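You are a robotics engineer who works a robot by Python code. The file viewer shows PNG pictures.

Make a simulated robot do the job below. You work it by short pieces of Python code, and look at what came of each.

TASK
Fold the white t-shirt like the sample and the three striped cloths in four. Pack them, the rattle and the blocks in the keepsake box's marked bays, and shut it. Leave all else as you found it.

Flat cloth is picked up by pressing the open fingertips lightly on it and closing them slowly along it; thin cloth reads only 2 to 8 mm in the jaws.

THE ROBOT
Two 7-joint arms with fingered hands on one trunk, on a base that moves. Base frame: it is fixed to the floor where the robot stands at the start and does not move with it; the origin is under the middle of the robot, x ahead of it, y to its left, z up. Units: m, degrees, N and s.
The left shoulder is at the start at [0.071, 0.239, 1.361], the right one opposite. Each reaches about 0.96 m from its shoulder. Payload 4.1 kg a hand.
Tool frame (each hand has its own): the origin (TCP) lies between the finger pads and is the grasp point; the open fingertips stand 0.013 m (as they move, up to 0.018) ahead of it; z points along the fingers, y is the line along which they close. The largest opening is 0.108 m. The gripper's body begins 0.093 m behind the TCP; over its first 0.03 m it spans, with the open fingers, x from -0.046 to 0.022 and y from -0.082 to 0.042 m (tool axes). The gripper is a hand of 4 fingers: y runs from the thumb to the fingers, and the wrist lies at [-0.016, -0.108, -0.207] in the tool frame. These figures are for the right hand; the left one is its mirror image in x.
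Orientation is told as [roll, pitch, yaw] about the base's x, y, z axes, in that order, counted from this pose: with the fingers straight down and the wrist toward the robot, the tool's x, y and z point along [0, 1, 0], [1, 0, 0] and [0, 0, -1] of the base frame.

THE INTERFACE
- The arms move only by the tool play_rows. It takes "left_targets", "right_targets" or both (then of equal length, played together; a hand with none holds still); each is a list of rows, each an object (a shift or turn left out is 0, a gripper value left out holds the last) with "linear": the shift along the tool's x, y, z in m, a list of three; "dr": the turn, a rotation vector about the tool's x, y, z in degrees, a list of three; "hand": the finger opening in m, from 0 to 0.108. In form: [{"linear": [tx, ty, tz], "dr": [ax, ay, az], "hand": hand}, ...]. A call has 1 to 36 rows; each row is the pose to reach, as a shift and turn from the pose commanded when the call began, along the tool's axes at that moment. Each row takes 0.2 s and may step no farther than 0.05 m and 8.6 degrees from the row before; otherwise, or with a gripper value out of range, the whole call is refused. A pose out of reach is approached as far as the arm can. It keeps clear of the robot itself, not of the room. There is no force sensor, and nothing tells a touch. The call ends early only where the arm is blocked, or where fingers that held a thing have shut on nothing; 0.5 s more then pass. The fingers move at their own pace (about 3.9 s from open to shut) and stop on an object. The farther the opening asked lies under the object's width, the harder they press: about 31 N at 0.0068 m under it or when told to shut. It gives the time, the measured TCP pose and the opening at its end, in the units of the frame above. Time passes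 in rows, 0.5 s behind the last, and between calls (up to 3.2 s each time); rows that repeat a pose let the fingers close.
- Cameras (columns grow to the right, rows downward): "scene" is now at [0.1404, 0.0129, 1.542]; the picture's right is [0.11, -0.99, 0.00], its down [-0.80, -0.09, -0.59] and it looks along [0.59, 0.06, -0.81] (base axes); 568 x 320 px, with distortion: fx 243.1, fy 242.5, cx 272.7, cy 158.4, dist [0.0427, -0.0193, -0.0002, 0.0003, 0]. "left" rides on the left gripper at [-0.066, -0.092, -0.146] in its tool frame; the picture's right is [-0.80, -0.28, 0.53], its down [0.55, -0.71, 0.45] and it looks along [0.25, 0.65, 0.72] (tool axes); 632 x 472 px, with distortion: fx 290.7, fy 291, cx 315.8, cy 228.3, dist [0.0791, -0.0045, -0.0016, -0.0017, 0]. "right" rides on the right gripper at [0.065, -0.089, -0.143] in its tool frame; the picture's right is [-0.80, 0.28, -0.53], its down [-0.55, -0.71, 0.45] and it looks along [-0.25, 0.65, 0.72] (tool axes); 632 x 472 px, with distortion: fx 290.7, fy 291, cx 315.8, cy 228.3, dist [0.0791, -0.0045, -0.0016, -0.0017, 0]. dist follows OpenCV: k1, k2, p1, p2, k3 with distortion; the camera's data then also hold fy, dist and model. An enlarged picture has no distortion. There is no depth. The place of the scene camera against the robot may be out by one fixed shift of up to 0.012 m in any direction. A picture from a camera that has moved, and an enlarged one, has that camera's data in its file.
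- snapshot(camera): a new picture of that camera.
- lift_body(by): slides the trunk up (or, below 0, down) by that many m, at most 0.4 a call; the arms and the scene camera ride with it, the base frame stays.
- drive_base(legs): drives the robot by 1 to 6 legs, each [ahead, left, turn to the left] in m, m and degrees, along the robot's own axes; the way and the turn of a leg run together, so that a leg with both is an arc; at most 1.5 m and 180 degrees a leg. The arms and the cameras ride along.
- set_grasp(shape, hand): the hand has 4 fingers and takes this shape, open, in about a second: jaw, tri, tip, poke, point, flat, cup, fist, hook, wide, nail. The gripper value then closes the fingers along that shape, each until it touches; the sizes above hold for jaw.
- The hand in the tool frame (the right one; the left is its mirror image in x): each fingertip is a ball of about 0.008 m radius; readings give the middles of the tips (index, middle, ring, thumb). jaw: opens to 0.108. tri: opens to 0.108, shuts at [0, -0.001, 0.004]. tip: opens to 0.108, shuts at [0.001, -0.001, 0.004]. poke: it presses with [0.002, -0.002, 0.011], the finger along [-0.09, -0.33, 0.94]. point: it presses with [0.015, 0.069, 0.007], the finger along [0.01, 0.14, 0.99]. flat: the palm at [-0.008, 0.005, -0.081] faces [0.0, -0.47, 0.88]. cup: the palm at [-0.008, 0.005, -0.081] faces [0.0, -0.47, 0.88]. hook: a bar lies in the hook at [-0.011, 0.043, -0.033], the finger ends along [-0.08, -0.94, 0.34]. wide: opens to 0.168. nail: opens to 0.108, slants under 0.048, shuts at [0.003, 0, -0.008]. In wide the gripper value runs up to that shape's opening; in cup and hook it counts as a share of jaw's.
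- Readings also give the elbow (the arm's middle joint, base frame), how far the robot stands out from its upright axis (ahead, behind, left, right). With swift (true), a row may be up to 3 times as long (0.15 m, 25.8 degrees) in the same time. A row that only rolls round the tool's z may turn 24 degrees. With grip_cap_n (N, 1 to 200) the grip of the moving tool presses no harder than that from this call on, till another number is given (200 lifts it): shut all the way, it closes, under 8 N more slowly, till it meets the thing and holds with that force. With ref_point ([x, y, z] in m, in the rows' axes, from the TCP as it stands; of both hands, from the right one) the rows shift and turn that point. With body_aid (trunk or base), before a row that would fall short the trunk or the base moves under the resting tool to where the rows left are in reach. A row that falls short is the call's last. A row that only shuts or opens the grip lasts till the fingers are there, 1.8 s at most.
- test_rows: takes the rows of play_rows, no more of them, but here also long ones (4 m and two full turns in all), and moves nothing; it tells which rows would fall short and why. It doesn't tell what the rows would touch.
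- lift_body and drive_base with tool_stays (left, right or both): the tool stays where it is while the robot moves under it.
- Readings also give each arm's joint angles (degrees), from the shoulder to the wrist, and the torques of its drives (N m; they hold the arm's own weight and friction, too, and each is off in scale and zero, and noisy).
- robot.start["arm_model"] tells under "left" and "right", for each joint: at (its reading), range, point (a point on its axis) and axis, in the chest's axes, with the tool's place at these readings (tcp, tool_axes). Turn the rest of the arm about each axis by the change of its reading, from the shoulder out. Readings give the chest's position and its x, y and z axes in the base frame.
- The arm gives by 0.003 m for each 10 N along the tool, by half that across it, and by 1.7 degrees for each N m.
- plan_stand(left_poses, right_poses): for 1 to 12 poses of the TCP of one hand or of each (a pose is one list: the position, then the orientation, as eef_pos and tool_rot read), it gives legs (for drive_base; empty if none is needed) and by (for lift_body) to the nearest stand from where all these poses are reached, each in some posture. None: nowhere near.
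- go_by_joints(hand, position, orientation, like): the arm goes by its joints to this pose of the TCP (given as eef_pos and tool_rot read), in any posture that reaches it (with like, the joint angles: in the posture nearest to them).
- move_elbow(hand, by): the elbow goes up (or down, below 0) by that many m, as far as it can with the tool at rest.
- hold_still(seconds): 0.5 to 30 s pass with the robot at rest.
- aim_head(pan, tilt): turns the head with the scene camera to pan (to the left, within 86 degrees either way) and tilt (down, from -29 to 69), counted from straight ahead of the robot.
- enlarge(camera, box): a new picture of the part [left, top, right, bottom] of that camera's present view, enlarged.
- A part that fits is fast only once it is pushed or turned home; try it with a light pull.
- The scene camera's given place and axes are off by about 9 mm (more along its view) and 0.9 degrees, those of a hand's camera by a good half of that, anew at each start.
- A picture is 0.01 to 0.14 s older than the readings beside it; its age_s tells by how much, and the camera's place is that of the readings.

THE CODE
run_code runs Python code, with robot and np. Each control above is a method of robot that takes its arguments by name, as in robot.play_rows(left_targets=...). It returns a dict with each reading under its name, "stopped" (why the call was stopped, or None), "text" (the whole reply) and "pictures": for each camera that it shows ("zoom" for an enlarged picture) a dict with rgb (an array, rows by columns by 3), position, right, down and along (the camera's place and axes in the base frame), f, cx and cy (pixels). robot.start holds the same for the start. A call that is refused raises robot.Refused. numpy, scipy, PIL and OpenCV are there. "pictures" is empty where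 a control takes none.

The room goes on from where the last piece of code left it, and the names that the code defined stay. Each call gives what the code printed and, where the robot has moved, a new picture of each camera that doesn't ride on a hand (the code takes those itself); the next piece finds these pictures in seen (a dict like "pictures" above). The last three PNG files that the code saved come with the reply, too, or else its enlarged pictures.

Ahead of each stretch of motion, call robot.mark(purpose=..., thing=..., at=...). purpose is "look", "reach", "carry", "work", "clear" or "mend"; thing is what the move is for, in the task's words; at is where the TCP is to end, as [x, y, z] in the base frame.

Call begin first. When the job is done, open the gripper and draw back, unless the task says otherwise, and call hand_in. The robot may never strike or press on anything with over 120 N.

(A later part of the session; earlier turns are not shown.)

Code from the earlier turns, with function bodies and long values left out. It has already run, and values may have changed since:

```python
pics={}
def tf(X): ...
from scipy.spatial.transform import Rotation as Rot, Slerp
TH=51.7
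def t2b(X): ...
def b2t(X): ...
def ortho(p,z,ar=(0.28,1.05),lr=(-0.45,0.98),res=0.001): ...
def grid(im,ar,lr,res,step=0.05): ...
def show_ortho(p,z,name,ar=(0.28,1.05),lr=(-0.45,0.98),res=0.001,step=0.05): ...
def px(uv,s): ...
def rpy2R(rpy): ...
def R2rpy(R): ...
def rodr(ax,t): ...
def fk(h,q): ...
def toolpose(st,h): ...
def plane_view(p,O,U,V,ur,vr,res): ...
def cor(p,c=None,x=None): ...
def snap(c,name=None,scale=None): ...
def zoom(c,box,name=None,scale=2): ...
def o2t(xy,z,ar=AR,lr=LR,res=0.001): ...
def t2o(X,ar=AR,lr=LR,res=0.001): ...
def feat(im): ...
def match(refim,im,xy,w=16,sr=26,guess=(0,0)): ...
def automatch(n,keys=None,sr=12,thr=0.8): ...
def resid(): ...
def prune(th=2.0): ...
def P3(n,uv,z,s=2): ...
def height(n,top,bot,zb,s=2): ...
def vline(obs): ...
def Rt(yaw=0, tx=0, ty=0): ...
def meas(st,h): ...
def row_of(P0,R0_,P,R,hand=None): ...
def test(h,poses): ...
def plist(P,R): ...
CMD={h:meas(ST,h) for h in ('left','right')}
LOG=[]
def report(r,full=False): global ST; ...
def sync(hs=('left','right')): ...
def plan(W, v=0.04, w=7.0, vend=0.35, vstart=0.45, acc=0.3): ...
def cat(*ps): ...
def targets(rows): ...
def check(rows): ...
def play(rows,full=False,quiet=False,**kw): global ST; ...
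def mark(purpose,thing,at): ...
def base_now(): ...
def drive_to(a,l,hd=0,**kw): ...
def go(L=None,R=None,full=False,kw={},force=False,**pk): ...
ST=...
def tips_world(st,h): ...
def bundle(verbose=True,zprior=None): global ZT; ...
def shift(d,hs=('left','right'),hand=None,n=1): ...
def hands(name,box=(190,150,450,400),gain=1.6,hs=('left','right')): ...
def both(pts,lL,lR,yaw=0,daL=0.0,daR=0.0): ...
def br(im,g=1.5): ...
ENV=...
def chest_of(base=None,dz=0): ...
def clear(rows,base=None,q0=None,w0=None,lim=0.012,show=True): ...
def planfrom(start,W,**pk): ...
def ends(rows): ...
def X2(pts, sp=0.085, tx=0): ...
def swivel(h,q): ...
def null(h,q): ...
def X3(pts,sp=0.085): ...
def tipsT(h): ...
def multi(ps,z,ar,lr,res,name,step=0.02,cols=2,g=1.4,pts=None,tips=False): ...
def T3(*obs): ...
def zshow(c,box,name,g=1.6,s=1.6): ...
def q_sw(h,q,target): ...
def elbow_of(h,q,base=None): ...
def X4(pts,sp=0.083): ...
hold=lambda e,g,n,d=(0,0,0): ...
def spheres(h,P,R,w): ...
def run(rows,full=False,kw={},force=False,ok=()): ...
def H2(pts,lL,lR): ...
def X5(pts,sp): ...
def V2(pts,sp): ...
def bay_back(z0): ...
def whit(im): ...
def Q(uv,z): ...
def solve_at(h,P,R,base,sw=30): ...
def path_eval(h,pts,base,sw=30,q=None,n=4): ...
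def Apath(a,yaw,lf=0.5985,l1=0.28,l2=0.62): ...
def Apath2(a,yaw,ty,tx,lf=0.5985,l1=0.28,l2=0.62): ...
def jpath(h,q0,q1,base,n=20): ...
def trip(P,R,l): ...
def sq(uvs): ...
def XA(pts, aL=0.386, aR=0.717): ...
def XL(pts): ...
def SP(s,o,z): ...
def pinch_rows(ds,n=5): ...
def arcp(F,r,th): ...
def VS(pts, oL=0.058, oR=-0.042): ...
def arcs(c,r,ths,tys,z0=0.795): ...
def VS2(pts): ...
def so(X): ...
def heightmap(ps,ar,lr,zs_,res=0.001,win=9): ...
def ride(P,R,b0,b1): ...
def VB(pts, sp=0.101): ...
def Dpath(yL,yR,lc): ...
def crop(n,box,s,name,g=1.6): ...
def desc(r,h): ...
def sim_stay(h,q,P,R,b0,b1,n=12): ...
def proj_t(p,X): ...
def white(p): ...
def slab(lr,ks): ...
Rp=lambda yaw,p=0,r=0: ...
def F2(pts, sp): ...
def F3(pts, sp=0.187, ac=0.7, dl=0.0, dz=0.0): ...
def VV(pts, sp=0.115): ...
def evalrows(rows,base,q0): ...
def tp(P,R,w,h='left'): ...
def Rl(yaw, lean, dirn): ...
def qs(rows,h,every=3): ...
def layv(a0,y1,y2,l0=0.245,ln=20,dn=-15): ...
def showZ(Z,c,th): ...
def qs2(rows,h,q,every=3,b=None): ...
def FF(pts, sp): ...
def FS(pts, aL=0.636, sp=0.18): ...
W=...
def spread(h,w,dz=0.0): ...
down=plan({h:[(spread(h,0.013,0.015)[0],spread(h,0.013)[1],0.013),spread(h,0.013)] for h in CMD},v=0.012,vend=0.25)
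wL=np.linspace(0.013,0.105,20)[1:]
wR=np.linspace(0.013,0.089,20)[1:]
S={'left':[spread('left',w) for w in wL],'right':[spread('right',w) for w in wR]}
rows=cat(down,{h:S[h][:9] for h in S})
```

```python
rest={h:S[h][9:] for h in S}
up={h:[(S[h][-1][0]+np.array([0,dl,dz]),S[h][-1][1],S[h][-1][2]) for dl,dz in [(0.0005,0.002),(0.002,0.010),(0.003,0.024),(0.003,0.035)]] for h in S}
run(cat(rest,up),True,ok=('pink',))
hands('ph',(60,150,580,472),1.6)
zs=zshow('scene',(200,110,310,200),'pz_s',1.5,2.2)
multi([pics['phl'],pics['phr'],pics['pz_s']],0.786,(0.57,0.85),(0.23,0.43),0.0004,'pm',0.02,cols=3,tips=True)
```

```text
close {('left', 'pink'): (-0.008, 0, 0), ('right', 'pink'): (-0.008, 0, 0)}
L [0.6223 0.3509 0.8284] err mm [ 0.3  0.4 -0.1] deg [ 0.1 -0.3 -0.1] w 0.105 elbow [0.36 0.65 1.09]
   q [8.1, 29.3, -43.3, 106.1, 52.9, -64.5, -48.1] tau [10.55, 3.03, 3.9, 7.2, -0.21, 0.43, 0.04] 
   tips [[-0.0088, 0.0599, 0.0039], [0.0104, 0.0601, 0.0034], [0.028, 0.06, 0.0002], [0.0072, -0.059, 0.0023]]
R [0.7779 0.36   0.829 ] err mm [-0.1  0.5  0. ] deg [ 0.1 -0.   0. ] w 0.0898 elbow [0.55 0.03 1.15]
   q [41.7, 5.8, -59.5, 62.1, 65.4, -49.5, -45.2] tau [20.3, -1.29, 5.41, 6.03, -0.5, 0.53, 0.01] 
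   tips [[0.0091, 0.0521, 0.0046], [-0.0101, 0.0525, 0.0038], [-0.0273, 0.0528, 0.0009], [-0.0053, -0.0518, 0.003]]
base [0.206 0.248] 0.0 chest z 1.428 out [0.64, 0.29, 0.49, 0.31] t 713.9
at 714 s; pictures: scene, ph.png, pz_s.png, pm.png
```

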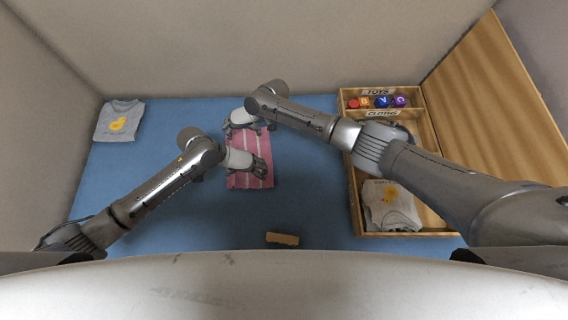

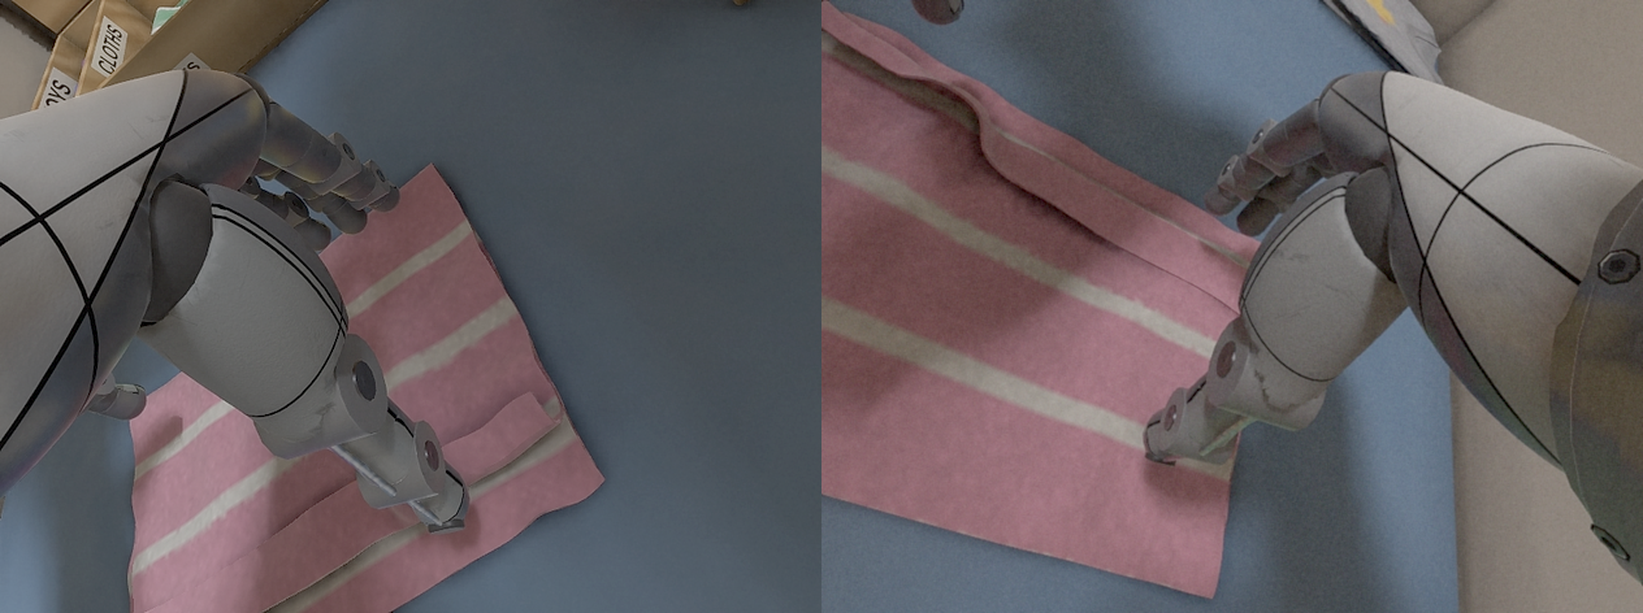

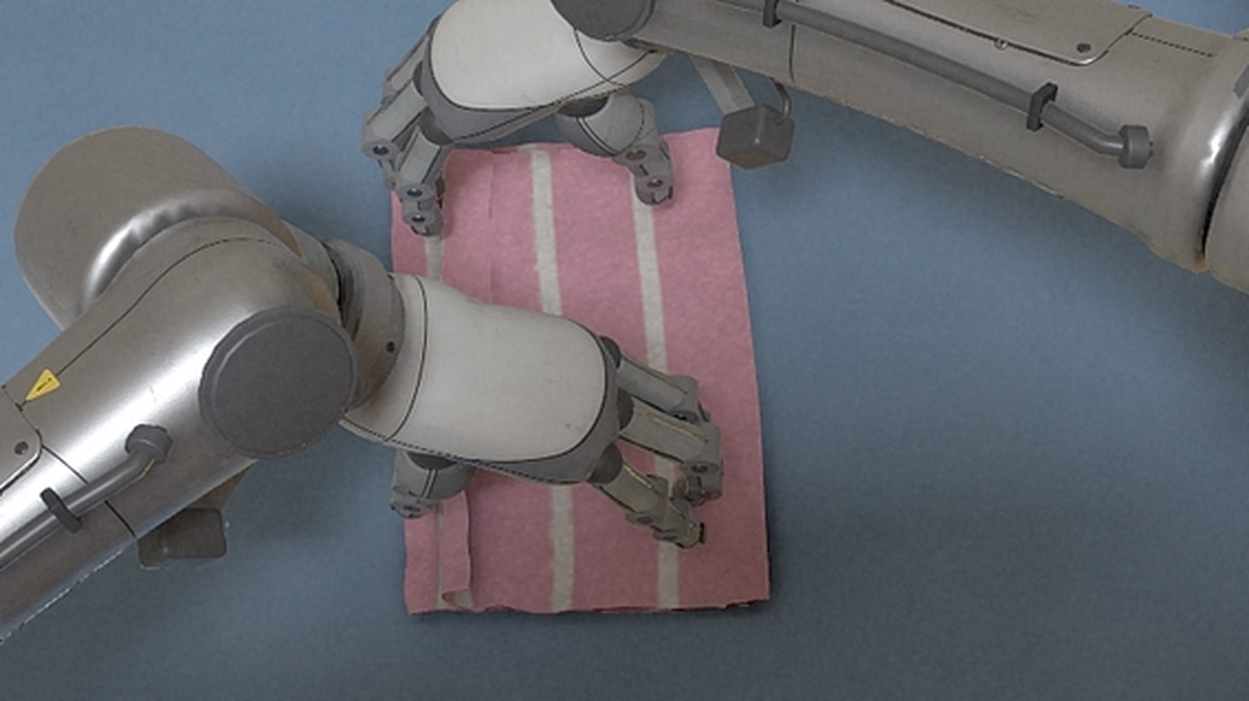

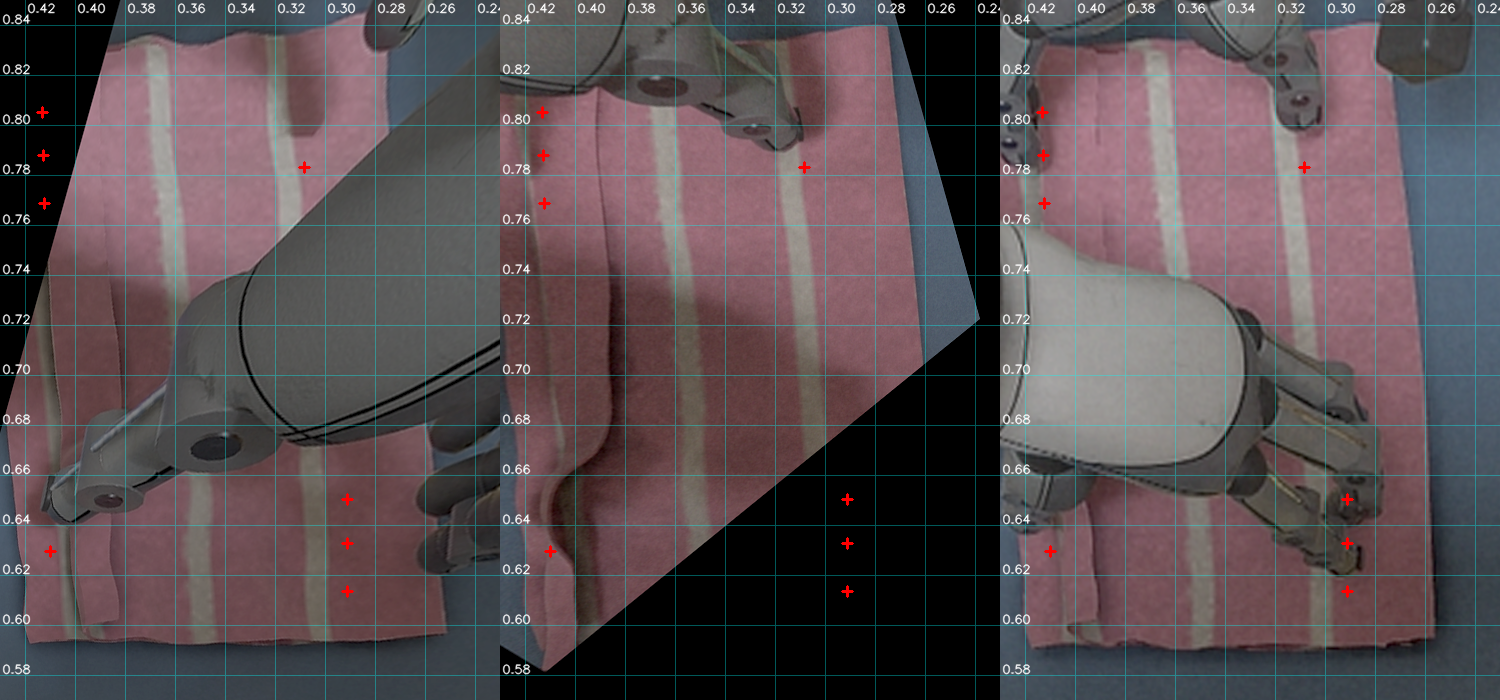

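```python
def spread(h,w,dz=0.0):
    anchor={'left':(0.632,0.304),'right':(0.772,0.309)}[h]; za,d={'left':(0.792,0.0015),'right':(0.791,0.0035)}[h]
    half=w/2+0.008; r=np.degrees(np.arctan(d/(2*half)))
    return (np.array([anchor[0],anchor[1]+half,za+d/2+dz]),Rp(-90 if h=='left' else 90,0,r),w)
w0=0.056
down={}
for h in CMD:
    P0,R0_=CMD[h]; P1_,R1_,_=spread(h,w0); n=11; rs=[]
    for i in range(n):
        t=(i+1)/n; z=np.interp(t,[0,0.55,0.8,1],[P0[2],0.812,0.801,P1_[2]]); k=min(1,t/0.7)
        P=P0+(P1_-P0)*k; P[2]=z
        rs.append((P,(Rot.from_matrix(R0_)*Rot.from_rotvec(Rot.from_matrix(R0_.T@R1_).as_rotvec()*k)).as_matrix(),w0))
    down[h]=rs
S={h:[spread(h,w) for w in np.linspace(w0,0.107,12)[1:]] for h in CMD}
mark('work','pink striped cloth (roll the turned edge out)',S['left'][-1][0])
run(cat(down,S),True,ok=('pink',))
hands('ph',(60,150,580,472),1.6)
zs=zshow('scene',(200,110,310,200),'pz_s',1.5,2.2)
```

```text
close {('left', 'pink'): (-0.008, 9, 0), ('right', 'pink'): (-0.008, 9, 0)}
L [0.6325 0.3652 0.7931] err mm [ 0.5 -0.3  0.3] deg [-0.1  0.1 -0.1] w 0.1047 elbow [0.37 0.65 1.09]
   q [9.1, 29.0, -43.9, 99.0, 55.5, -60.4, -53.6] tau [9.84, 4.03, 3.57, 7.74, -0.28, 0.2, 0.14] 
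   tips [[-0.0094, 0.0612, 0.0039], [0.0098, 0.0679, 0.0027], [0.028, 0.06, 0.0002], [0.0073, -0.0595, 0.0022]]
R [0.7718 0.3708 0.7926] err mm [-0.2  0.3 -0.2] deg [-0.1  0.2  0.2] w 0.1031 elbow [0.55 0.06 1.15]
   q [41.6, 1.1, -59.1, 51.7, 69.2, -45.5, -53.1] tau [19.97, -3.06, 4.46, 6.31, -0.21, 0.62, 0.0] 
   tips [[0.0093, 0.0608, 0.004], [-0.0092, 0.0619, 0.0035], [-0.0282, 0.0626, -0.0003], [-0.0077, -0.066, -0.0001]]
base [0.206 0.248] 0.0 chest z 1.4279 out [0.63, 0.29, 0.49, 0.31] t 718.8
at 719 s; pictures: scene, ph.png, pz_s.png
```

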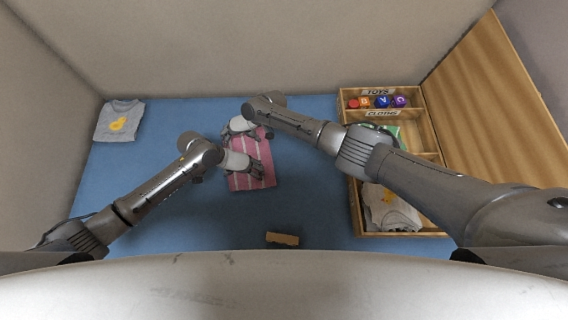

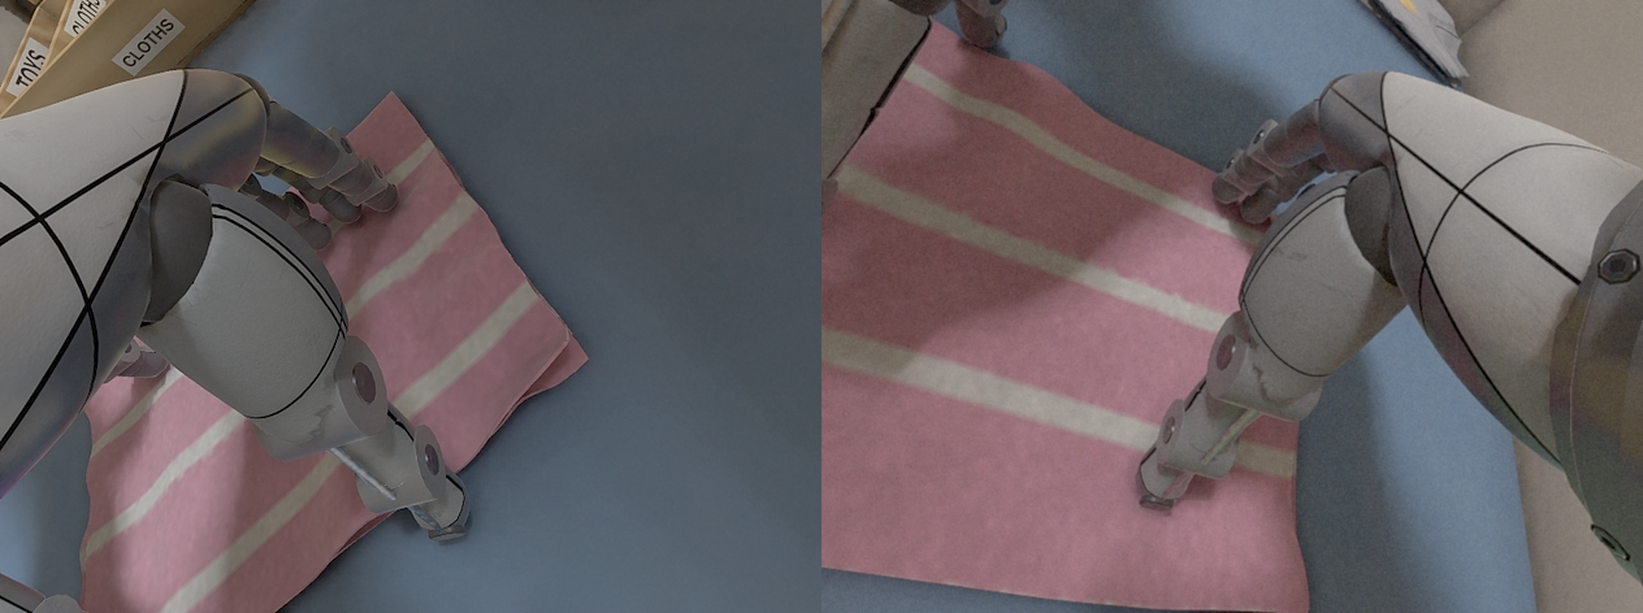

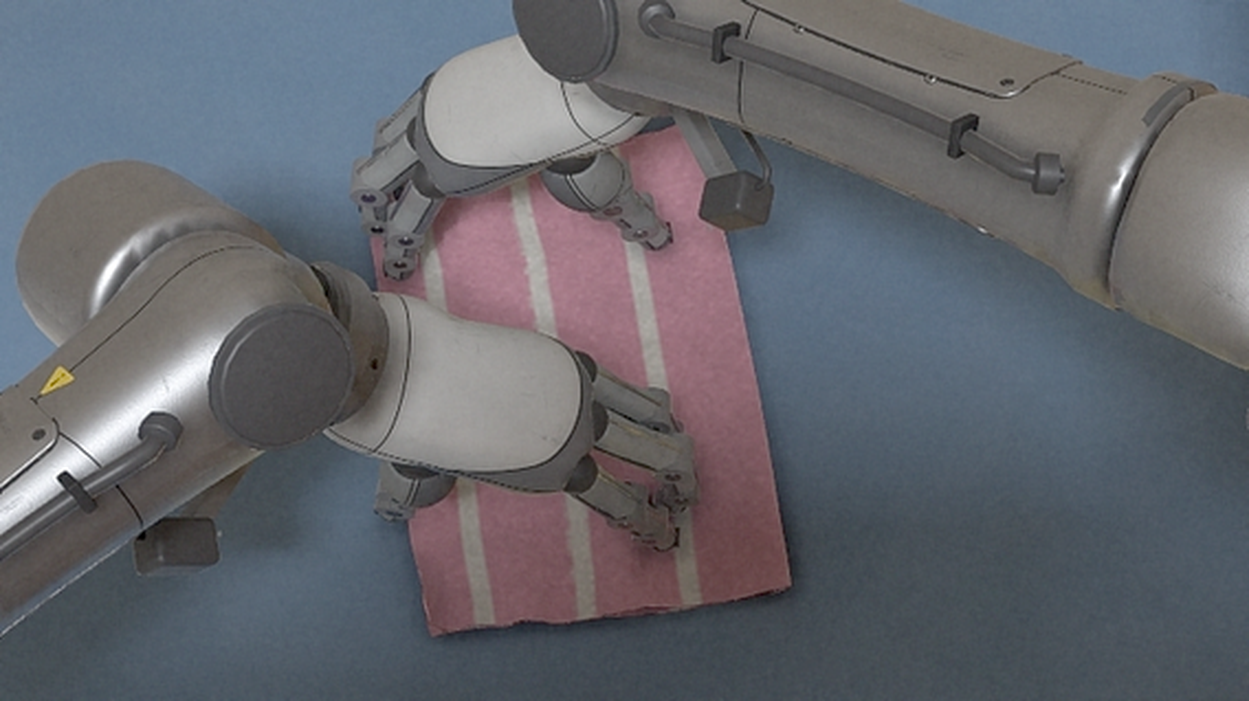

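```python
PL,PR=CMD['left'][0],CMD['right'][0]
W={'left':[(PL+np.array([0,0.001,0.02]),CMD['left'][1],0.104),((0.655,0.40,0.855),Rt(-55),0.038),((0.69,0.435,0.865),Rt(-8),0.038)],
   'right':[(PR+np.array([0,0.001,0.02]),CMD['right'][1],0.103),((0.755,0.32,0.855),Rt(66),0.038),((0.722,0.268,0.865),Rt(32),0.038)]}
rows=plan(W,v=0.02,w=6.5,vend=0.35,vstart=0.3); print(check(rows)); clear(rows,lim=0.04)
mark('reach','pink striped cloth (middle line, second fold)',(0.69,0.435,0.865))
run(rows,True,ok=('pink',))
hands('ph',(0,100,632,472),1.6)
zs=zshow('scene',(200,110,310,200),'pz_s',1.5,2.2)
multi([pics['phl'],pics['phr'],pics['pz_s']],0.784,(0.55,0.87),(0.23,0.48),0.0005,'pm',0.02,cols=3,tips=True)
```

```text
(17, ['every row is in reach'])
left ik worst [0.    0.017 1.   ] q end [ -9.   3. -19. 108.  -5. -62.   9.] elbow end [0.25 0.5  1.05] l range [0.5  0.66]
right ik worst [ 0.     0.006 16.   ] q end [ 11.   7. -47.  94.  -1. -61.  21.] elbow end [ 0.38 -0.01  1.05] l range [-0.03  0.06]
close: {('left', 'table'): (0.023, 0, 13), ('left', 'pink'): (-0.008, 0, 0), ('right', 'table'): (0.021, 0, 13), ('right', 'pink'): (-0.008, 0, 3), ('L', 'R'): (0.029, 7, (11, 5))}
close {('left', 'pink'): (-0.008, 0, 0), ('right', 'pink'): (-0.008, 0, 3)}
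clock: 721.3
STOPPED: stopped in row 7 (right hand): the held thing left the tool; the commanded pose is now the measured one
L [0.6459 0.3883 0.8466] err mm [-44.1 -46.7 -18.4] deg [ 0.3 -0.2 61. ] w 0.0423 elbow [0.32 0.65 1.08]
   q [2.0, 28.8, -35.5, 110.0, 43.4, -61.6, -32.6] tau [8.61, 4.17, 3.71, 8.56, -0.59, 0.49, 0.04] 
   tips [[-0.0088, 0.0276, 0.0047], [0.0098, 0.0272, 0.0039], [0.0281, 0.0287, -0.0009], [0.0013, -0.0293, 0.0033]]
R [0.7622 0.3399 0.847 ] err mm [ 40.2  71.9 -18. ] deg [ -0.4   0.1 -43.7] w 0.047 elbow [ 0.52 -0.02  1.12]
   q [33.9, 10.7, -58.7, 77.5, 45.9, -49.5, -19.9] tau [18.98, -2.35, 4.96, 6.71, -0.67, 0.77, -0.04] 
   tips [[0.0091, 0.0289, 0.0053], [-0.0099, 0.029, 0.0037], [-0.027, 0.0303, 0.0005], [-0.0027, -0.0335, 0.0027]]
base [0.206 0.248] 0.0 chest z 1.4279 out [0.61, 0.29, 0.49, 0.34] t 721.3
Traceback (most recent call last):
  File "code332", line 7, in <module>
    run(rows,True,ok=('pink',))
    ~~~^^^^^^^^^^^^^^^^^^^^^^^^
  File "code53", line 19, in run
    if r['stopped']: raise RuntimeError('stopped: '+str(r['stopped']))
                     ^^^^^^^^^^^^^^^^^^^^^^^^^^^^^^^^^^^^^^^^^^^^^^^^^
RuntimeError: stopped: stopped in row 7 (right hand): the held thing left the tool; the commanded pose is now the measured one
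at 721 s; pictures: scene
```

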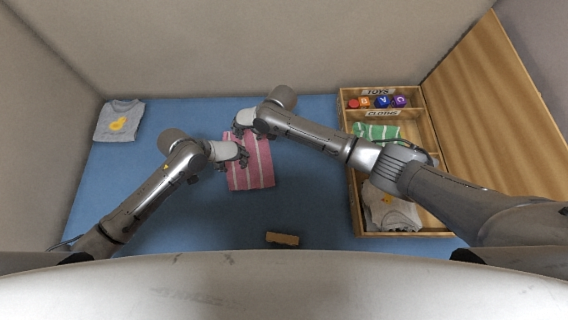

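```python
for h in CMD: CMD[h]=meas(ST,h)
W={'left':[((0.69,0.435,0.865),Rt(-8),0.038)],'right':[((0.722,0.268,0.865),Rt(32),0.038)]}
rows=plan(W,v=0.02,w=7,vend=0.35); print(check(rows)); clear(rows,lim=0.04)
run(rows,True,ok=('pink',))
hands('ph',(0,100,632,472),1.6)
zs=zshow('scene',(200,110,310,200),'pz_s',1.5,2.2)
multi([pics['phl'],pics['phr'],pics['pz_s']],0.784,(0.55,0.87),(0.23,0.48),0.0005,'pm',0.02,cols=3,tips=True)
```

```text
(11, ['every row is in reach'])
left ik worst [ 0.    0.01 10.  ] q end [ -9.   3. -18. 108.  -5. -62.   9.] elbow end [0.25 0.49 1.05] l range [0.49 0.65]
right ik worst [0.    0.024 0.   ] q end [ 11.   7. -47.  94.  -1. -61.  21.] elbow end [ 0.38 -0.01  1.05] l range [-0.03 -0.01]
close: {('L', 'R'): (0.03, 2, (11, 5))}
close {}
L [0.6894 0.4348 0.8651] err mm [-0.6 -0.2  0.1] deg [ 0.1 -0.1 -0.2] w 0.0389 elbow [0.26 0.55 1.05]
   q [-7.4, 11.9, -26.1, 108.7, -4.9, -61.9, 21.0] tau [6.5, 1.23, 0.84, 8.61, -1.14, 0.76, 0.09] 
   tips [[-0.0081, 0.0268, 0.0036], [0.01, 0.0251, 0.0034], [0.0278, 0.0271, 0.0002], [0.0024, -0.0278, 0.0029]]
R [0.7217 0.2691 0.8648] err mm [-0.3  1.1 -0.2] deg [ 0.1  0.1 -0.1] w 0.0366 elbow [ 0.4  -0.04  1.07]
   q [14.8, 12.4, -53.9, 95.0, 1.3, -60.1, 30.3] tau [13.3, -3.27, 3.19, 7.89, -1.41, 0.66, 0.01] 
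   tips [[0.009, 0.0267, 0.004], [-0.0098, 0.0256, 0.0034], [-0.028, 0.0257, 0.0001], [-0.0017, -0.0268, 0.0023]]
base [0.206 0.248] 0.0 chest z 1.4278 out [0.58, 0.29, 0.38, 0.36] t 724.7
at 725 s; pictures: scene, ph.png, pz_s.png, pm.png
```

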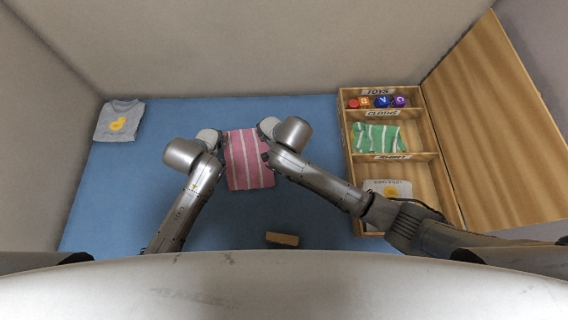

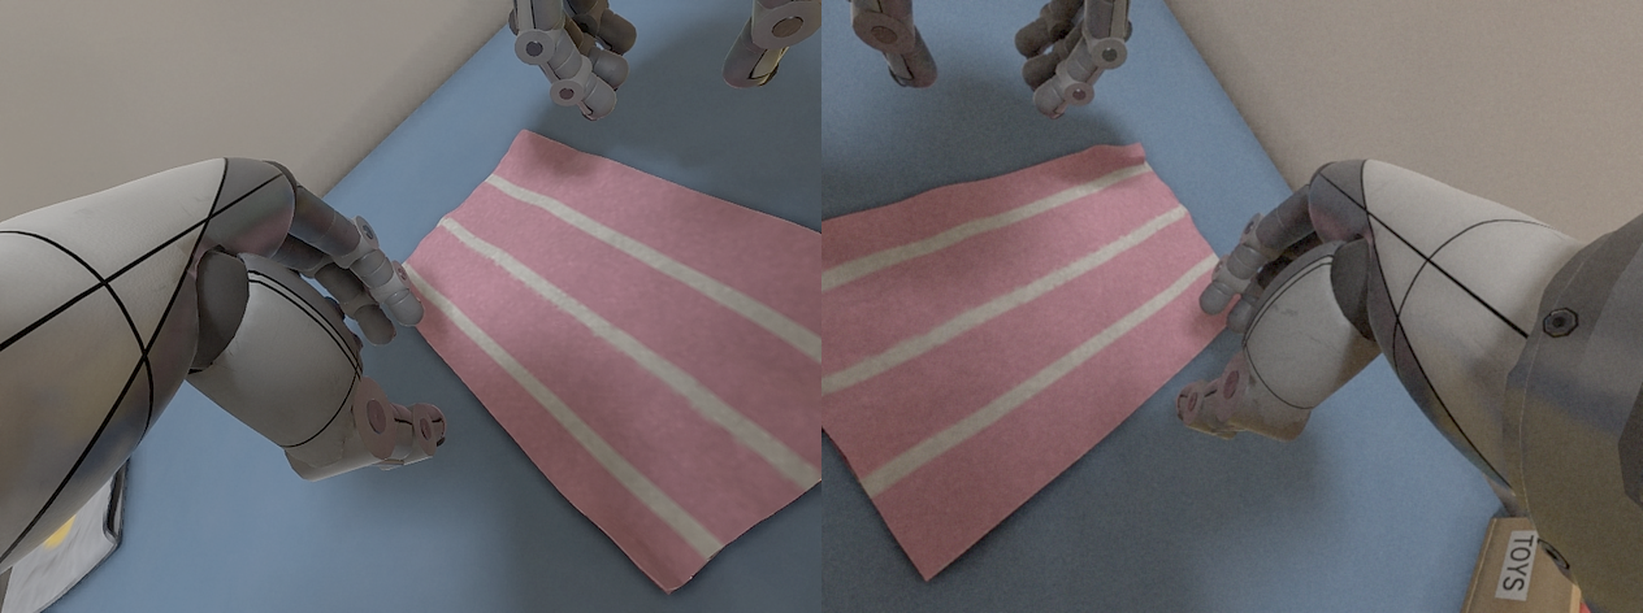

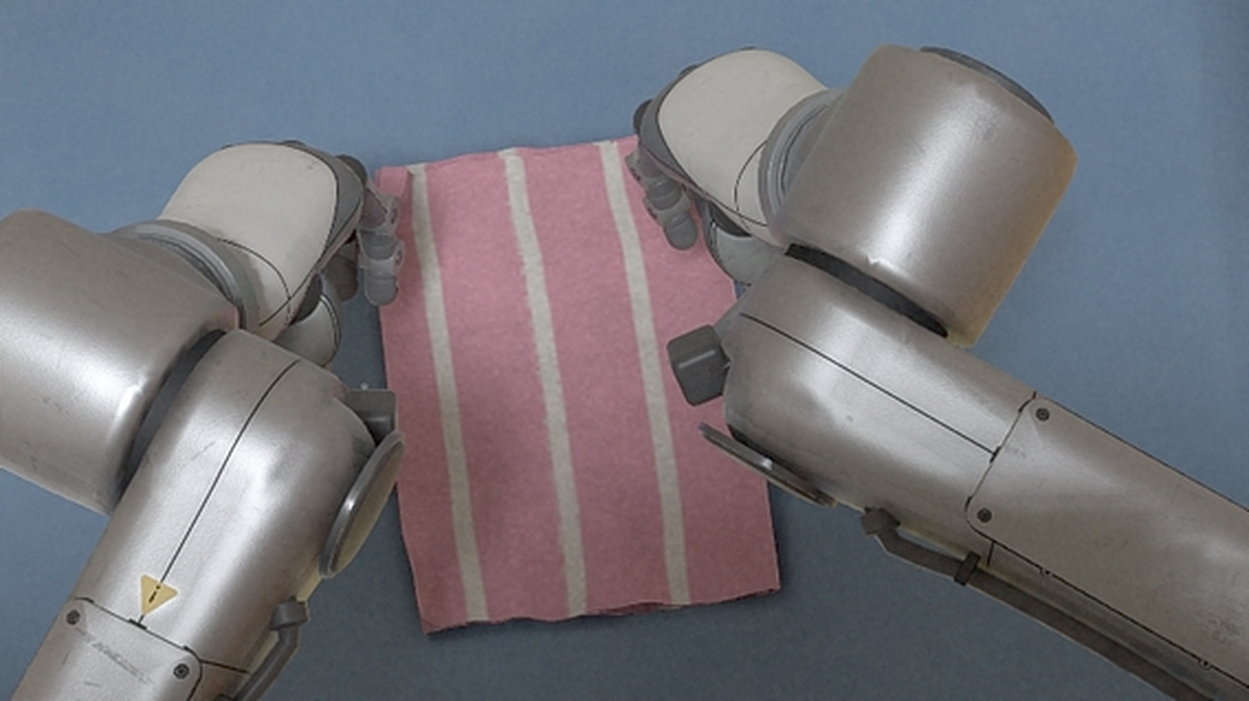

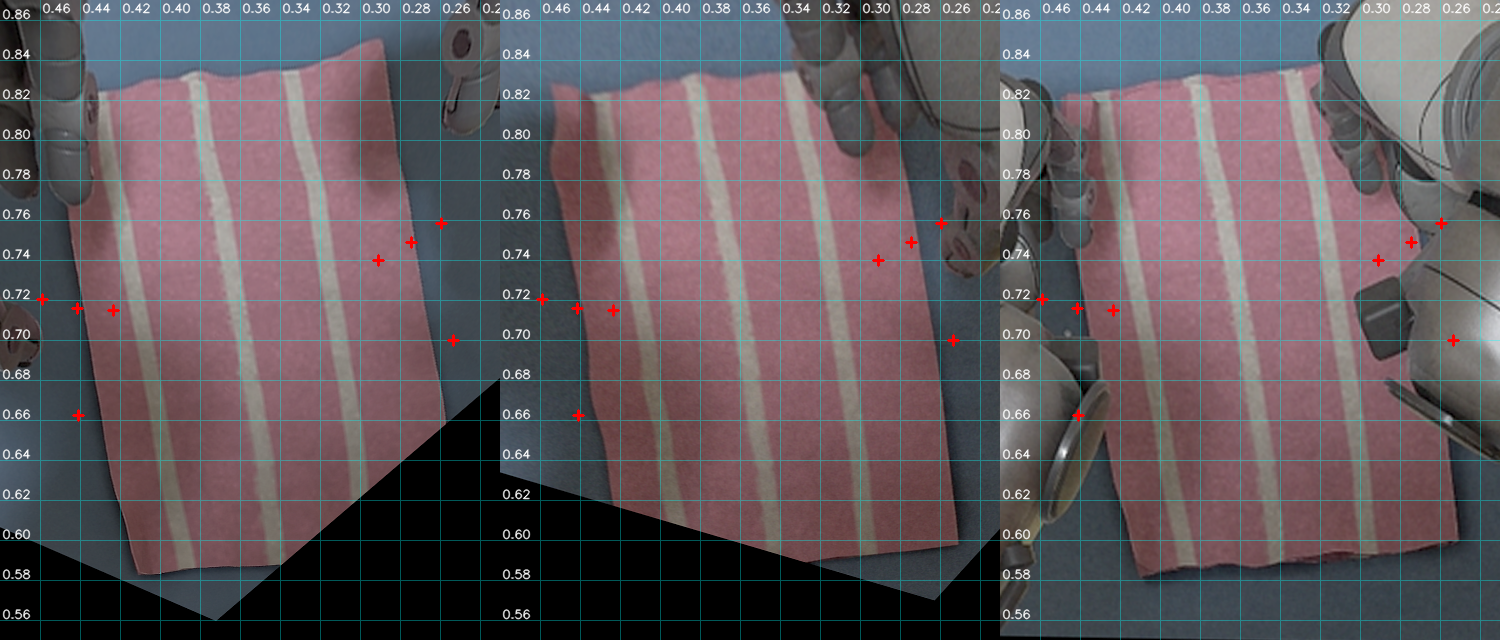

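```python
CL=np.array([0.7052,0.4052]); CR=np.array([0.7168,0.2943]); RL=Rt(-12.5); RR=Rt(27.5)
mark('reach','pink striped cloth (middle line, second fold)',(CL[0],CL[1],0.7912))
W={'left':[((CL[0]-0.001,CL[1]+0.002,0.82),RL,0.039),((CL[0],CL[1],0.7912),RL,0.039)],'right':[((CR[0],CR[1]-0.002,0.82),RR,0.039),((CR[0],CR[1],0.7912),RR,0.039)]}
rows=plan(W,v=0.02,w=5,vend=0.25); clear(rows,lim=0.03)
run(rows,ok=('pink',))
print(tipsT('left'),tipsT('right'))
r=play(shift((0,0,0),hand=0,n=1),full=True)
hands('ph',(0,100,632,472),1.6)
```

```text
left ik worst [0.   0.01 1.  ] q end [ -4.  10. -28.  92.  -5. -49.  20.] elbow end [0.28 0.53 1.05] l range [0.53 0.55]
right ik worst [0.    0.004 6.   ] q end [ 13.   5. -54.  77.  -8. -49.  37.] elbow end [0.39 0.   1.06] l range [-0.04  0.  ]
close: {('left', 'table'): (0.015, 6, 13), ('left', 'pink'): (-0.008, 5, 0), ('right', 'table'): (0.015, 6, 13), ('right', 'pink'): (-0.008, 5, 0), ('L', 'R'): (0.002, 5, (20, 20))}
close {('left', 'pink'): (-0.008, 5, 0), ('right', 'pink'): (-0.008, 5, 0), ('L', 'R'): (0.002, 5, (20, 20))}
L [0.7052 0.4053 0.7938] err mm [-0.   0.1  2.6] deg [ 0.   0.1 -0.2] w 0.0398 elbow [0.28 0.55 1.05]
R [0.7169 0.2954 0.7936] err mm [0.1 1.1 2.4] deg [-0.  -0.1 -0.3] w 0.0382 elbow [ 0.4  -0.01  1.06]
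base [0.206 0.248] 0.0 chest z 1.4277 out [0.58, 0.29, 0.38, 0.33] t 726.5
[[0.7292 0.3918 0.7896]
 [0.7339 0.4089 0.79  ]
 [0.7395 0.4269 0.7932]
 [0.6785 0.4136 0.7909]] [[0.7362 0.3145 0.7895]
 [0.7458 0.2991 0.7887]
 [0.7527 0.2826 0.7935]
 [0.6937 0.2808 0.791 ]]
L [0.7062 0.4045 0.7945] err mm [ 1.  -0.7  3.3] deg [-0.2 -0.1 -0.2] w 0.0 elbow [0.28 0.55 1.05]
   q [-3.1, 12.0, -31.0, 93.2, -5.5, -49.3, 23.8] tau [4.64, 1.13, 1.32, 5.73, -0.83, -0.34, -0.09] 
   tips [[-0.009, 0.0029, 0.0044], [0.0056, 0.0064, 0.005], [0.0275, -0.0003, 0.0008], [-0.0009, -0.0076, 0.0022]]
R [0.7174 0.2964 0.7948] err mm [0.6 2.1 3.6] deg [-0.2  0.  -0.2] w 0.0 elbow [ 0.4  -0.01  1.06]
   q [14.8, 7.0, -57.5, 78.6, -7.5, -49.7, 40.7] tau [8.33, -2.36, 1.54, 4.01, -0.55, -0.24, -0.12] 
   tips [[0.0098, 0.0036, 0.0052], [-0.0072, 0.0059, 0.0053], [-0.0269, 0.0007, 0.0004], [0.0008, -0.0107, 0.0047]]
base [0.206 0.248] 0.0 chest z 1.4276 out [0.56, 0.29, 0.38, 0.33] t 729.2
at 729 s; pictures: scene, ph.png
```

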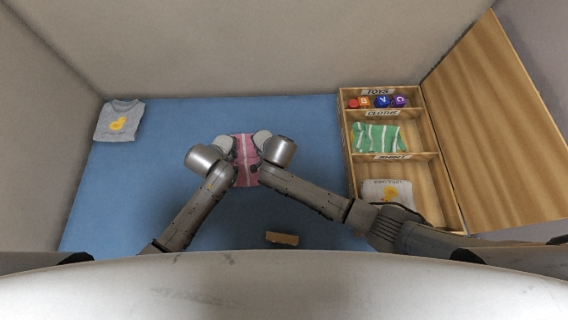

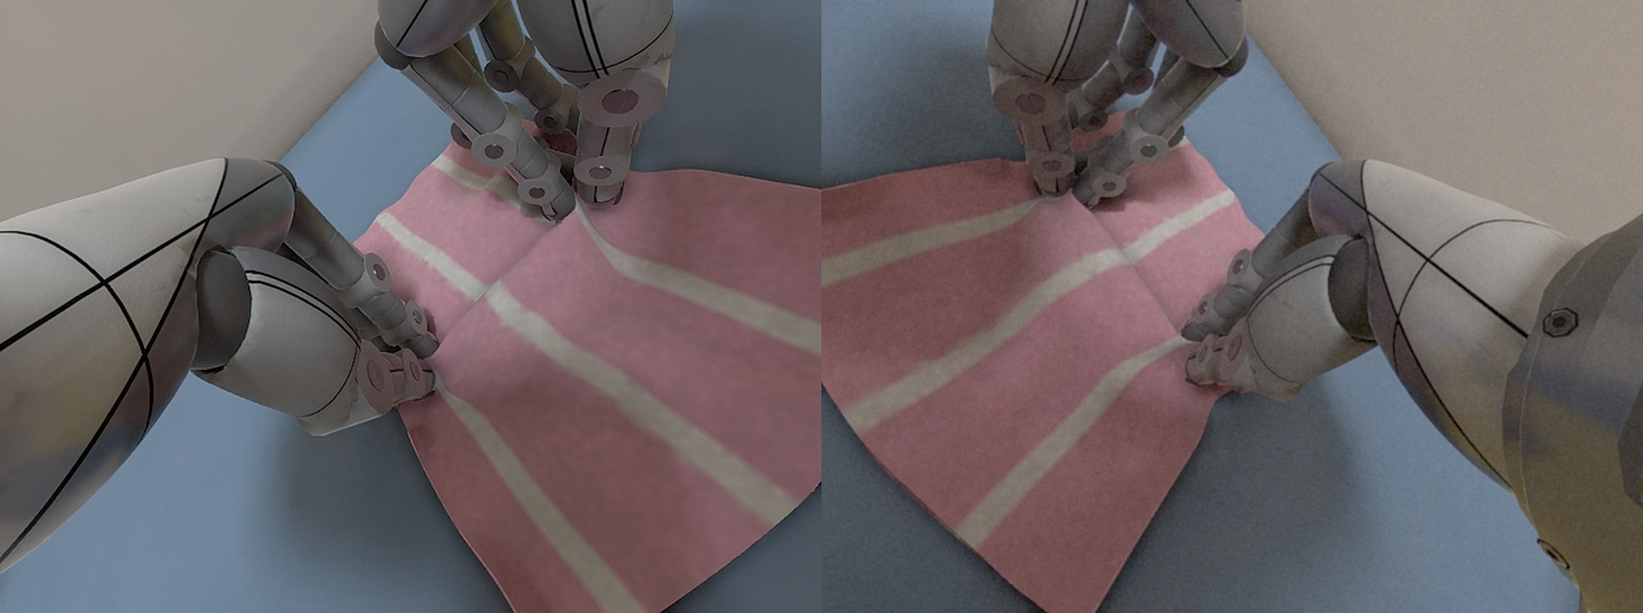

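```python
ENV.pop('pink',None)
mark('carry','pink striped cloth (second fold, to the CLOTHS bay)',(0.75,0.254,0.975))
W={'left':[((CL[0]+0.001,CL[1]-0.003,0.855),RL,0)],'right':[((CR[0]+0.001,CR[1]-0.003,0.855),RR,0)]}
run(plan(W,v=0.018,vstart=0.3,vend=0.6),True)
hands('ph',(0,100,632,472),1.6)
zs=zshow('scene',(200,110,310,200),'pz_s',1.5,2.0)
```

```text
close {('L', 'R'): (0.002, 0, (20, 20))}
L [0.706  0.4029 0.8553] err mm [-0.2  0.7  0.3] deg [-0.  -0.  -0.2] w 0.0 elbow [0.28 0.56 1.05]
   q [-3.2, 13.3, -31.0, 104.5, -3.9, -60.1, 22.9] tau [7.82, 0.8, 1.37, 8.43, -1.41, 0.39, 0.0] 
   tips [[-0.0102, 0.0041, 0.0053], [0.0068, 0.0055, 0.0047], [0.0275, -0.0003, 0.0008], [-0.0014, -0.0068, 0.0028]]
R [0.7171 0.2924 0.8551] err mm [-0.7  1.1  0.1] deg [ 0.1 -0.  -0.2] w 0.0 elbow [ 0.4  -0.03  1.06]
   q [15.4, 9.6, -56.8, 91.1, -4.2, -60.3, 38.5] tau [12.59, -3.33, 3.54, 7.59, -1.52, 0.29, -0.11] 
   tips [[0.0098, 0.0036, 0.0052], [-0.0071, 0.0054, 0.0055], [-0.0269, 0.0007, 0.0004], [0.0008, -0.0107, 0.0047]]
base [0.206 0.248] 0.0 chest z 1.4279 out [0.56, 0.29, 0.38, 0.34] t 730.9
at 732 s; pictures: scene, ph.png, pz_s.png
```

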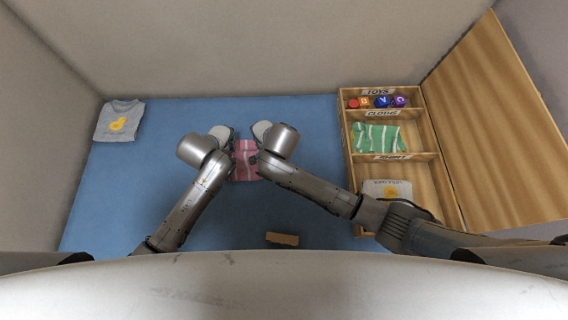

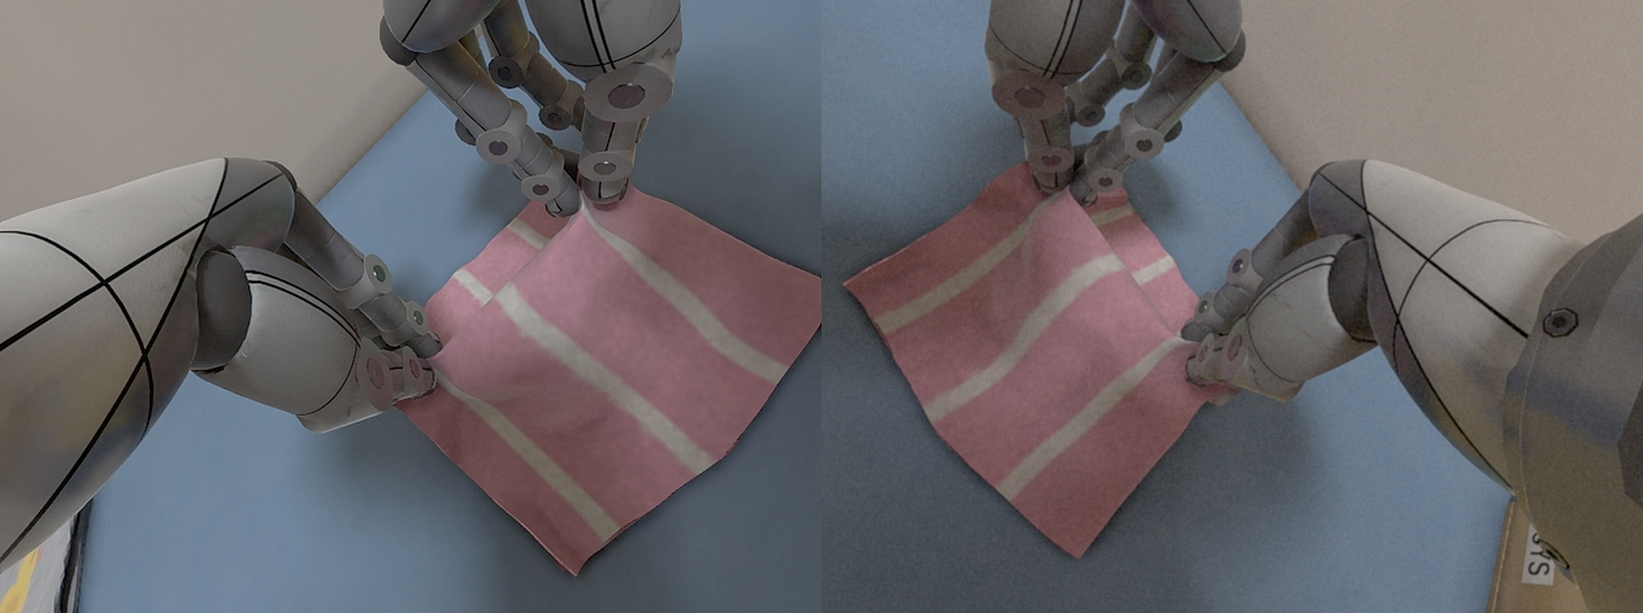

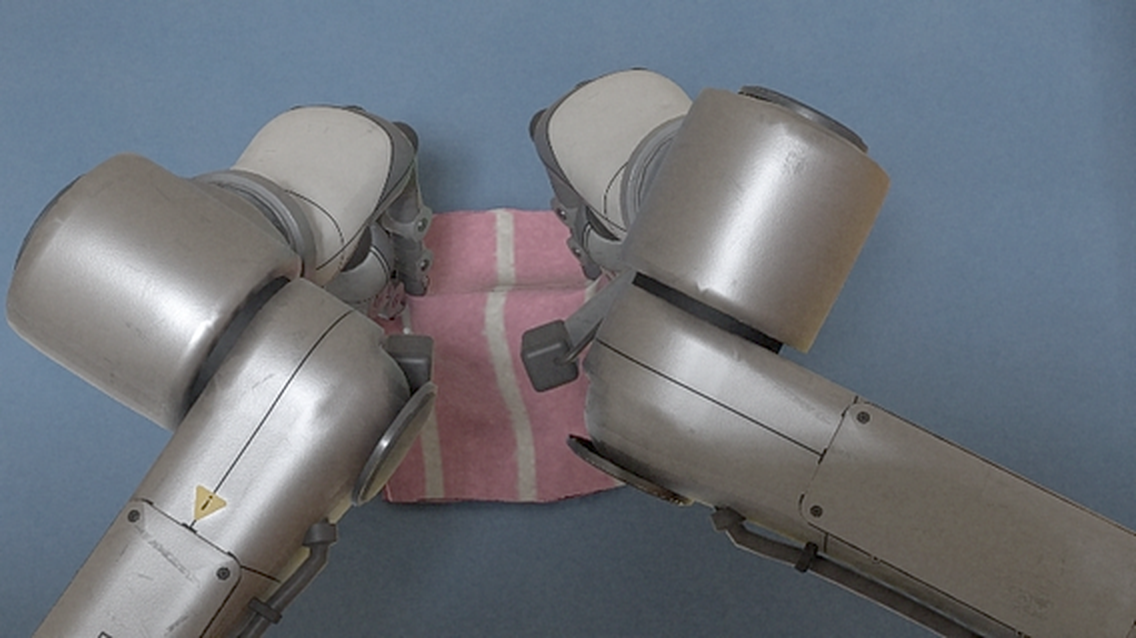

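```python
for i in range(156,168):
    e=LOG[i]; b=e['robot x, y, heading']
    print(i,e['clock'],np.round(b2t([b[0],b[1],0])[:2],3),round(b[2]-TH,1),end=' ')
    for h in ('left','right'):
        P,R=meas(e,h); print(h[0],np.round(P,3),np.round(e[h+'_joint angles']).astype(int),'sw',round(swivel(h,np.array(e[h+'_joint angles']))),'el',np.round(b2t(e[h+'_elbow']),2),end=' | ')
    print()
W={'left':[((0.722,0.37,0.925),Rt(-16),0),((0.74,0.28,0.98),Rt(-20),0)],'right':[((0.728,0.259,0.925),Rt(24),0),((0.74,0.169,0.98),Rt(20),0)]}
rL=plan(W,v=0.025,w=5,vend=0.2); print(check(rL)); info=clear(rL,lim=0.03)
b0=(*base_now()[0],base_now()[1]); b1=(0.225,0.19,-12)
st={h:ride(*ends(rL)[h],b0,b1) for h in CMD}; print({h:np.round(st[h][0],3) for h in st})
lc=-0.121
pts=[(0.70,-0.05,0.99,-30,10,0,0),(0.62,lc,0.985,-30,10,0,0),(0.605,lc,0.945,-30,10,0,0),(0.635,lc,0.908,-30,10,0,0),(0.68,lc,0.887,-30,10,0,0),(0.73,lc,0.874,-30,10,0,0),(0.772,lc,0.858,-30,10,0,0),(0.81,lc,0.845,-30,10,6,0),(0.8185,lc,0.828,-28,14,22,0)]
rr=planfrom(st,VV(pts,0.111),v=0.02,w=5)
for sw in (None,14):
    q0=dict(info)
    if sw: q0['right']=q_sw('right',q0['right'],sw)
    print(swivel('right',q0['right'])); clear(rr,base=(*b1,1.428),q0=q0,lim=0.03)
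```

```text
156 554.6 [0.207 0.223] -0.1 l [0.75  0.254 0.974] [ 18  17 -48 111   1 -77  38] sw 28 el [0.42 0.54 1.08] | r [0.75  0.143 0.975] [ 15  20 -43 114   4 -76  34] sw 28 el [ 0.4  -0.12  1.08] | 
157 557.2 [0.223 0.187] -12.0 l [0.763 0.109 0.974] [ 18  17 -48 111   1 -77  38] sw 28 el [0.5  0.46 1.08] | r [0.741 0.    0.975] [ 15  20 -43 114   4 -76  34] sw 28 el [ 0.35 -0.19  1.08] | 
158 558.9 [0.223 0.187] -12.0 l [0.763 0.109 0.974] [ 18  17 -48 111   1 -77  38] sw 28 el [0.5  0.46 1.08] | r [0.741 0.001 0.975] [ 10  10 -34 113   0 -78  20] sw 14 el [ 0.33 -0.12  1.06] | 
159 563.6 [0.223 0.187] -12.0 l [ 0.73  -0.066  0.873] [ 30  -1 -68  74  -7 -69  69] sw 29 el [0.53 0.31 1.1 ] | r [ 0.73  -0.177  0.872] [  7  27 -23 100  29 -57  -3] sw 36 el [ 0.29 -0.24  1.09] | 
160 565.8 [0.223 0.187] -12.0 l [ 0.772 -0.066  0.852] [ 34  -1 -66  65  -5 -60  67] sw 32 el [0.55 0.3  1.11] | r [ 0.771 -0.176  0.851] [ 12  25 -25  90  31 -52  -6] sw 35 el [ 0.33 -0.23  1.09] | 
161 567.9 [0.223 0.187] -12.0 l [ 0.809 -0.067  0.824] [ 40  -1 -79  52  -8 -51  83] sw 45 el [0.57 0.29 1.13] | r [ 0.808 -0.177  0.824] [ 14  22 -25  80  30 -40 -10] sw 32 el [ 0.35 -0.21  1.08] | 
162 569.5 [0.223 0.187] -12.0 l [ 0.818 -0.067  0.817] [ 43  -2 -93  45 -22 -51 101] sw 58 el [0.57 0.28 1.14] | r [ 0.818 -0.176  0.816] [ 10  18 -22  77  27 -21 -14] sw 27 el [ 0.32 -0.18  1.07] | 
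163 572.6 [0.223 0.187] -12.0 l [ 0.785 -0.025  0.925] [ 51  16 -87  88   9 -66  83] sw 68 el [0.66 0.38 1.19] | r [ 0.785 -0.147  0.925] [ 11  19 -20 101  19 -62   2] sw 24 el [ 0.33 -0.19  1.07] | 
164 577.8 [0.223 0.187] -12.0 l [0.785 0.03  0.93 ] [ 49  24 -87  96   7 -66  83] sw 70 el [0.66 0.43 1.2 ] | r [ 0.749 -0.176  0.92 ] [  8  19 -18 104  13 -68   7] sw 23 el [ 0.3  -0.19  1.07] | 
165 580.3 [0.223 0.187] -12.0 l [0.845 0.275 0.899] [ 10  19 -18 100  30 -66 -12] sw 25 el [0.47 0.5  1.08] | r [ 0.749 -0.175  0.92 ] [  8  19 -18 104  13 -68   7] sw 23 el [ 0.3  -0.19  1.07] | 
166 582.7 [0.241 0.463] -0.1 l [0.831 0.674 0.9  ] [ 10  19 -18 100  30 -66 -12] sw 25 el [0.42 0.81 1.08] | r [0.829 0.214 0.92 ] [  8  19 -18 104  13 -68   7] sw 23 el [0.4  0.11 1.07] | 
167 585.9 [0.241 0.463] -0.1 l [0.892 0.619 0.812] [ 27   2 -35  55 -21 -76  96] sw 15 el [0.51 0.68 1.09] | r [0.829 0.212 0.919] [  8  19 -18 104  13 -68   7] sw 23 el [0.4  0.11 1.07] | 
(10, ['every row is in reach'])
left ik worst [0.    0.015 8.   ] q end [ 11.   6. -37. 111.  -3. -82.  23.] elbow end [0.38 0.5  1.06] l range [0.5  0.56]
right ik worst [0.    0.008 0.   ] q end [ 16.  21. -45. 116.   6. -79.  36.] elbow end [ 0.41 -0.11  1.08] l range [-0.11 -0.03]
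close: {('L', 'R'): (0.002, 9, (20, 20))}
{'left': array([0.754, 0.11 , 0.98 ]), 'right': array([0.731, 0.001, 0.98 ])}
30.512626655571363
left ik worst [ 0.     0.005 27.   ] q end [ 28. -10. -54.  40. -51. -40.  80.] elbow end [0.5  0.27 1.1 ] l range [0.27 0.39]
right ik worst [ 0.     0.013 30.   ] q end [ 12.  25. -33.  75.  15. -16.   9.] elbow end [ 0.32 -0.22  1.09] l range [-0.32 -0.2 ]
close: {('left', 'boxL'): (0.025, 30, 14), ('left', 'div1'): (0.002, 28, 10), ('left', 'div2'): (0.024, 19, 3), ('left', 'rattle'): (0.025, 28, 10), ('left', 'yellow'): (0.02, 30, 3), ('left', 'green'): (0.005, 30, 3), ('right', 'rightwall'): (-0.043, 11, 25), ('right', 'div1'): (0.006, 30, 10), ('right', 'div2'): (0.024, 19, 3), ('right', 'lid1'): (0.021, 30, 19), ('right', 'lid2'): (0.017, 24, 24), ('right', 'lid3'): (0.003, 23, 24), ('right', 'yellow'): (0.019, 30, 3), ('right', 'green'): (0.004, 30, 3), ('L', 'R'): (0.001, 1, (20, 20))}
14.543702557905196
left ik worst [ 0.     0.005 27.   ] q end [ 28. -10. -54.  40. -51. -40.  80.] elbow end [0.5  0.27 1.1 ] l range [0.27 0.39]
right ik worst [ 0.     0.003 28.   ] q end [ 10.  19. -24.  77.  26. -21. -10.] elbow end [ 0.32 -0.19  1.07] l range [-0.24 -0.13]
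close: {('left', 'boxL'): (0.025, 30, 14), ('left', 'div1'): (0.002, 28, 10), ('left', 'div2'): (0.024, 19, 3), ('left', 'rattle'): (0.025, 28, 10), ('left', 'yellow'): (0.02, 30, 3), ('left', 'green'): (0.005, 30, 3), ('right', 'div1'): (0.006, 30, 10), ('right', 'div2'): (0.024, 19, 3), ('right', 'lid1'): (0.021, 30, 19), ('right', 'lid2'): (0.021, 30, 19), ('right', 'yellow'): (0.019, 30, 3), ('right', 'green'): (0.004, 30, 3), ('L', 'R'): (0.001, 1, (20, 20))}
at 735 s; pictures: scene
```

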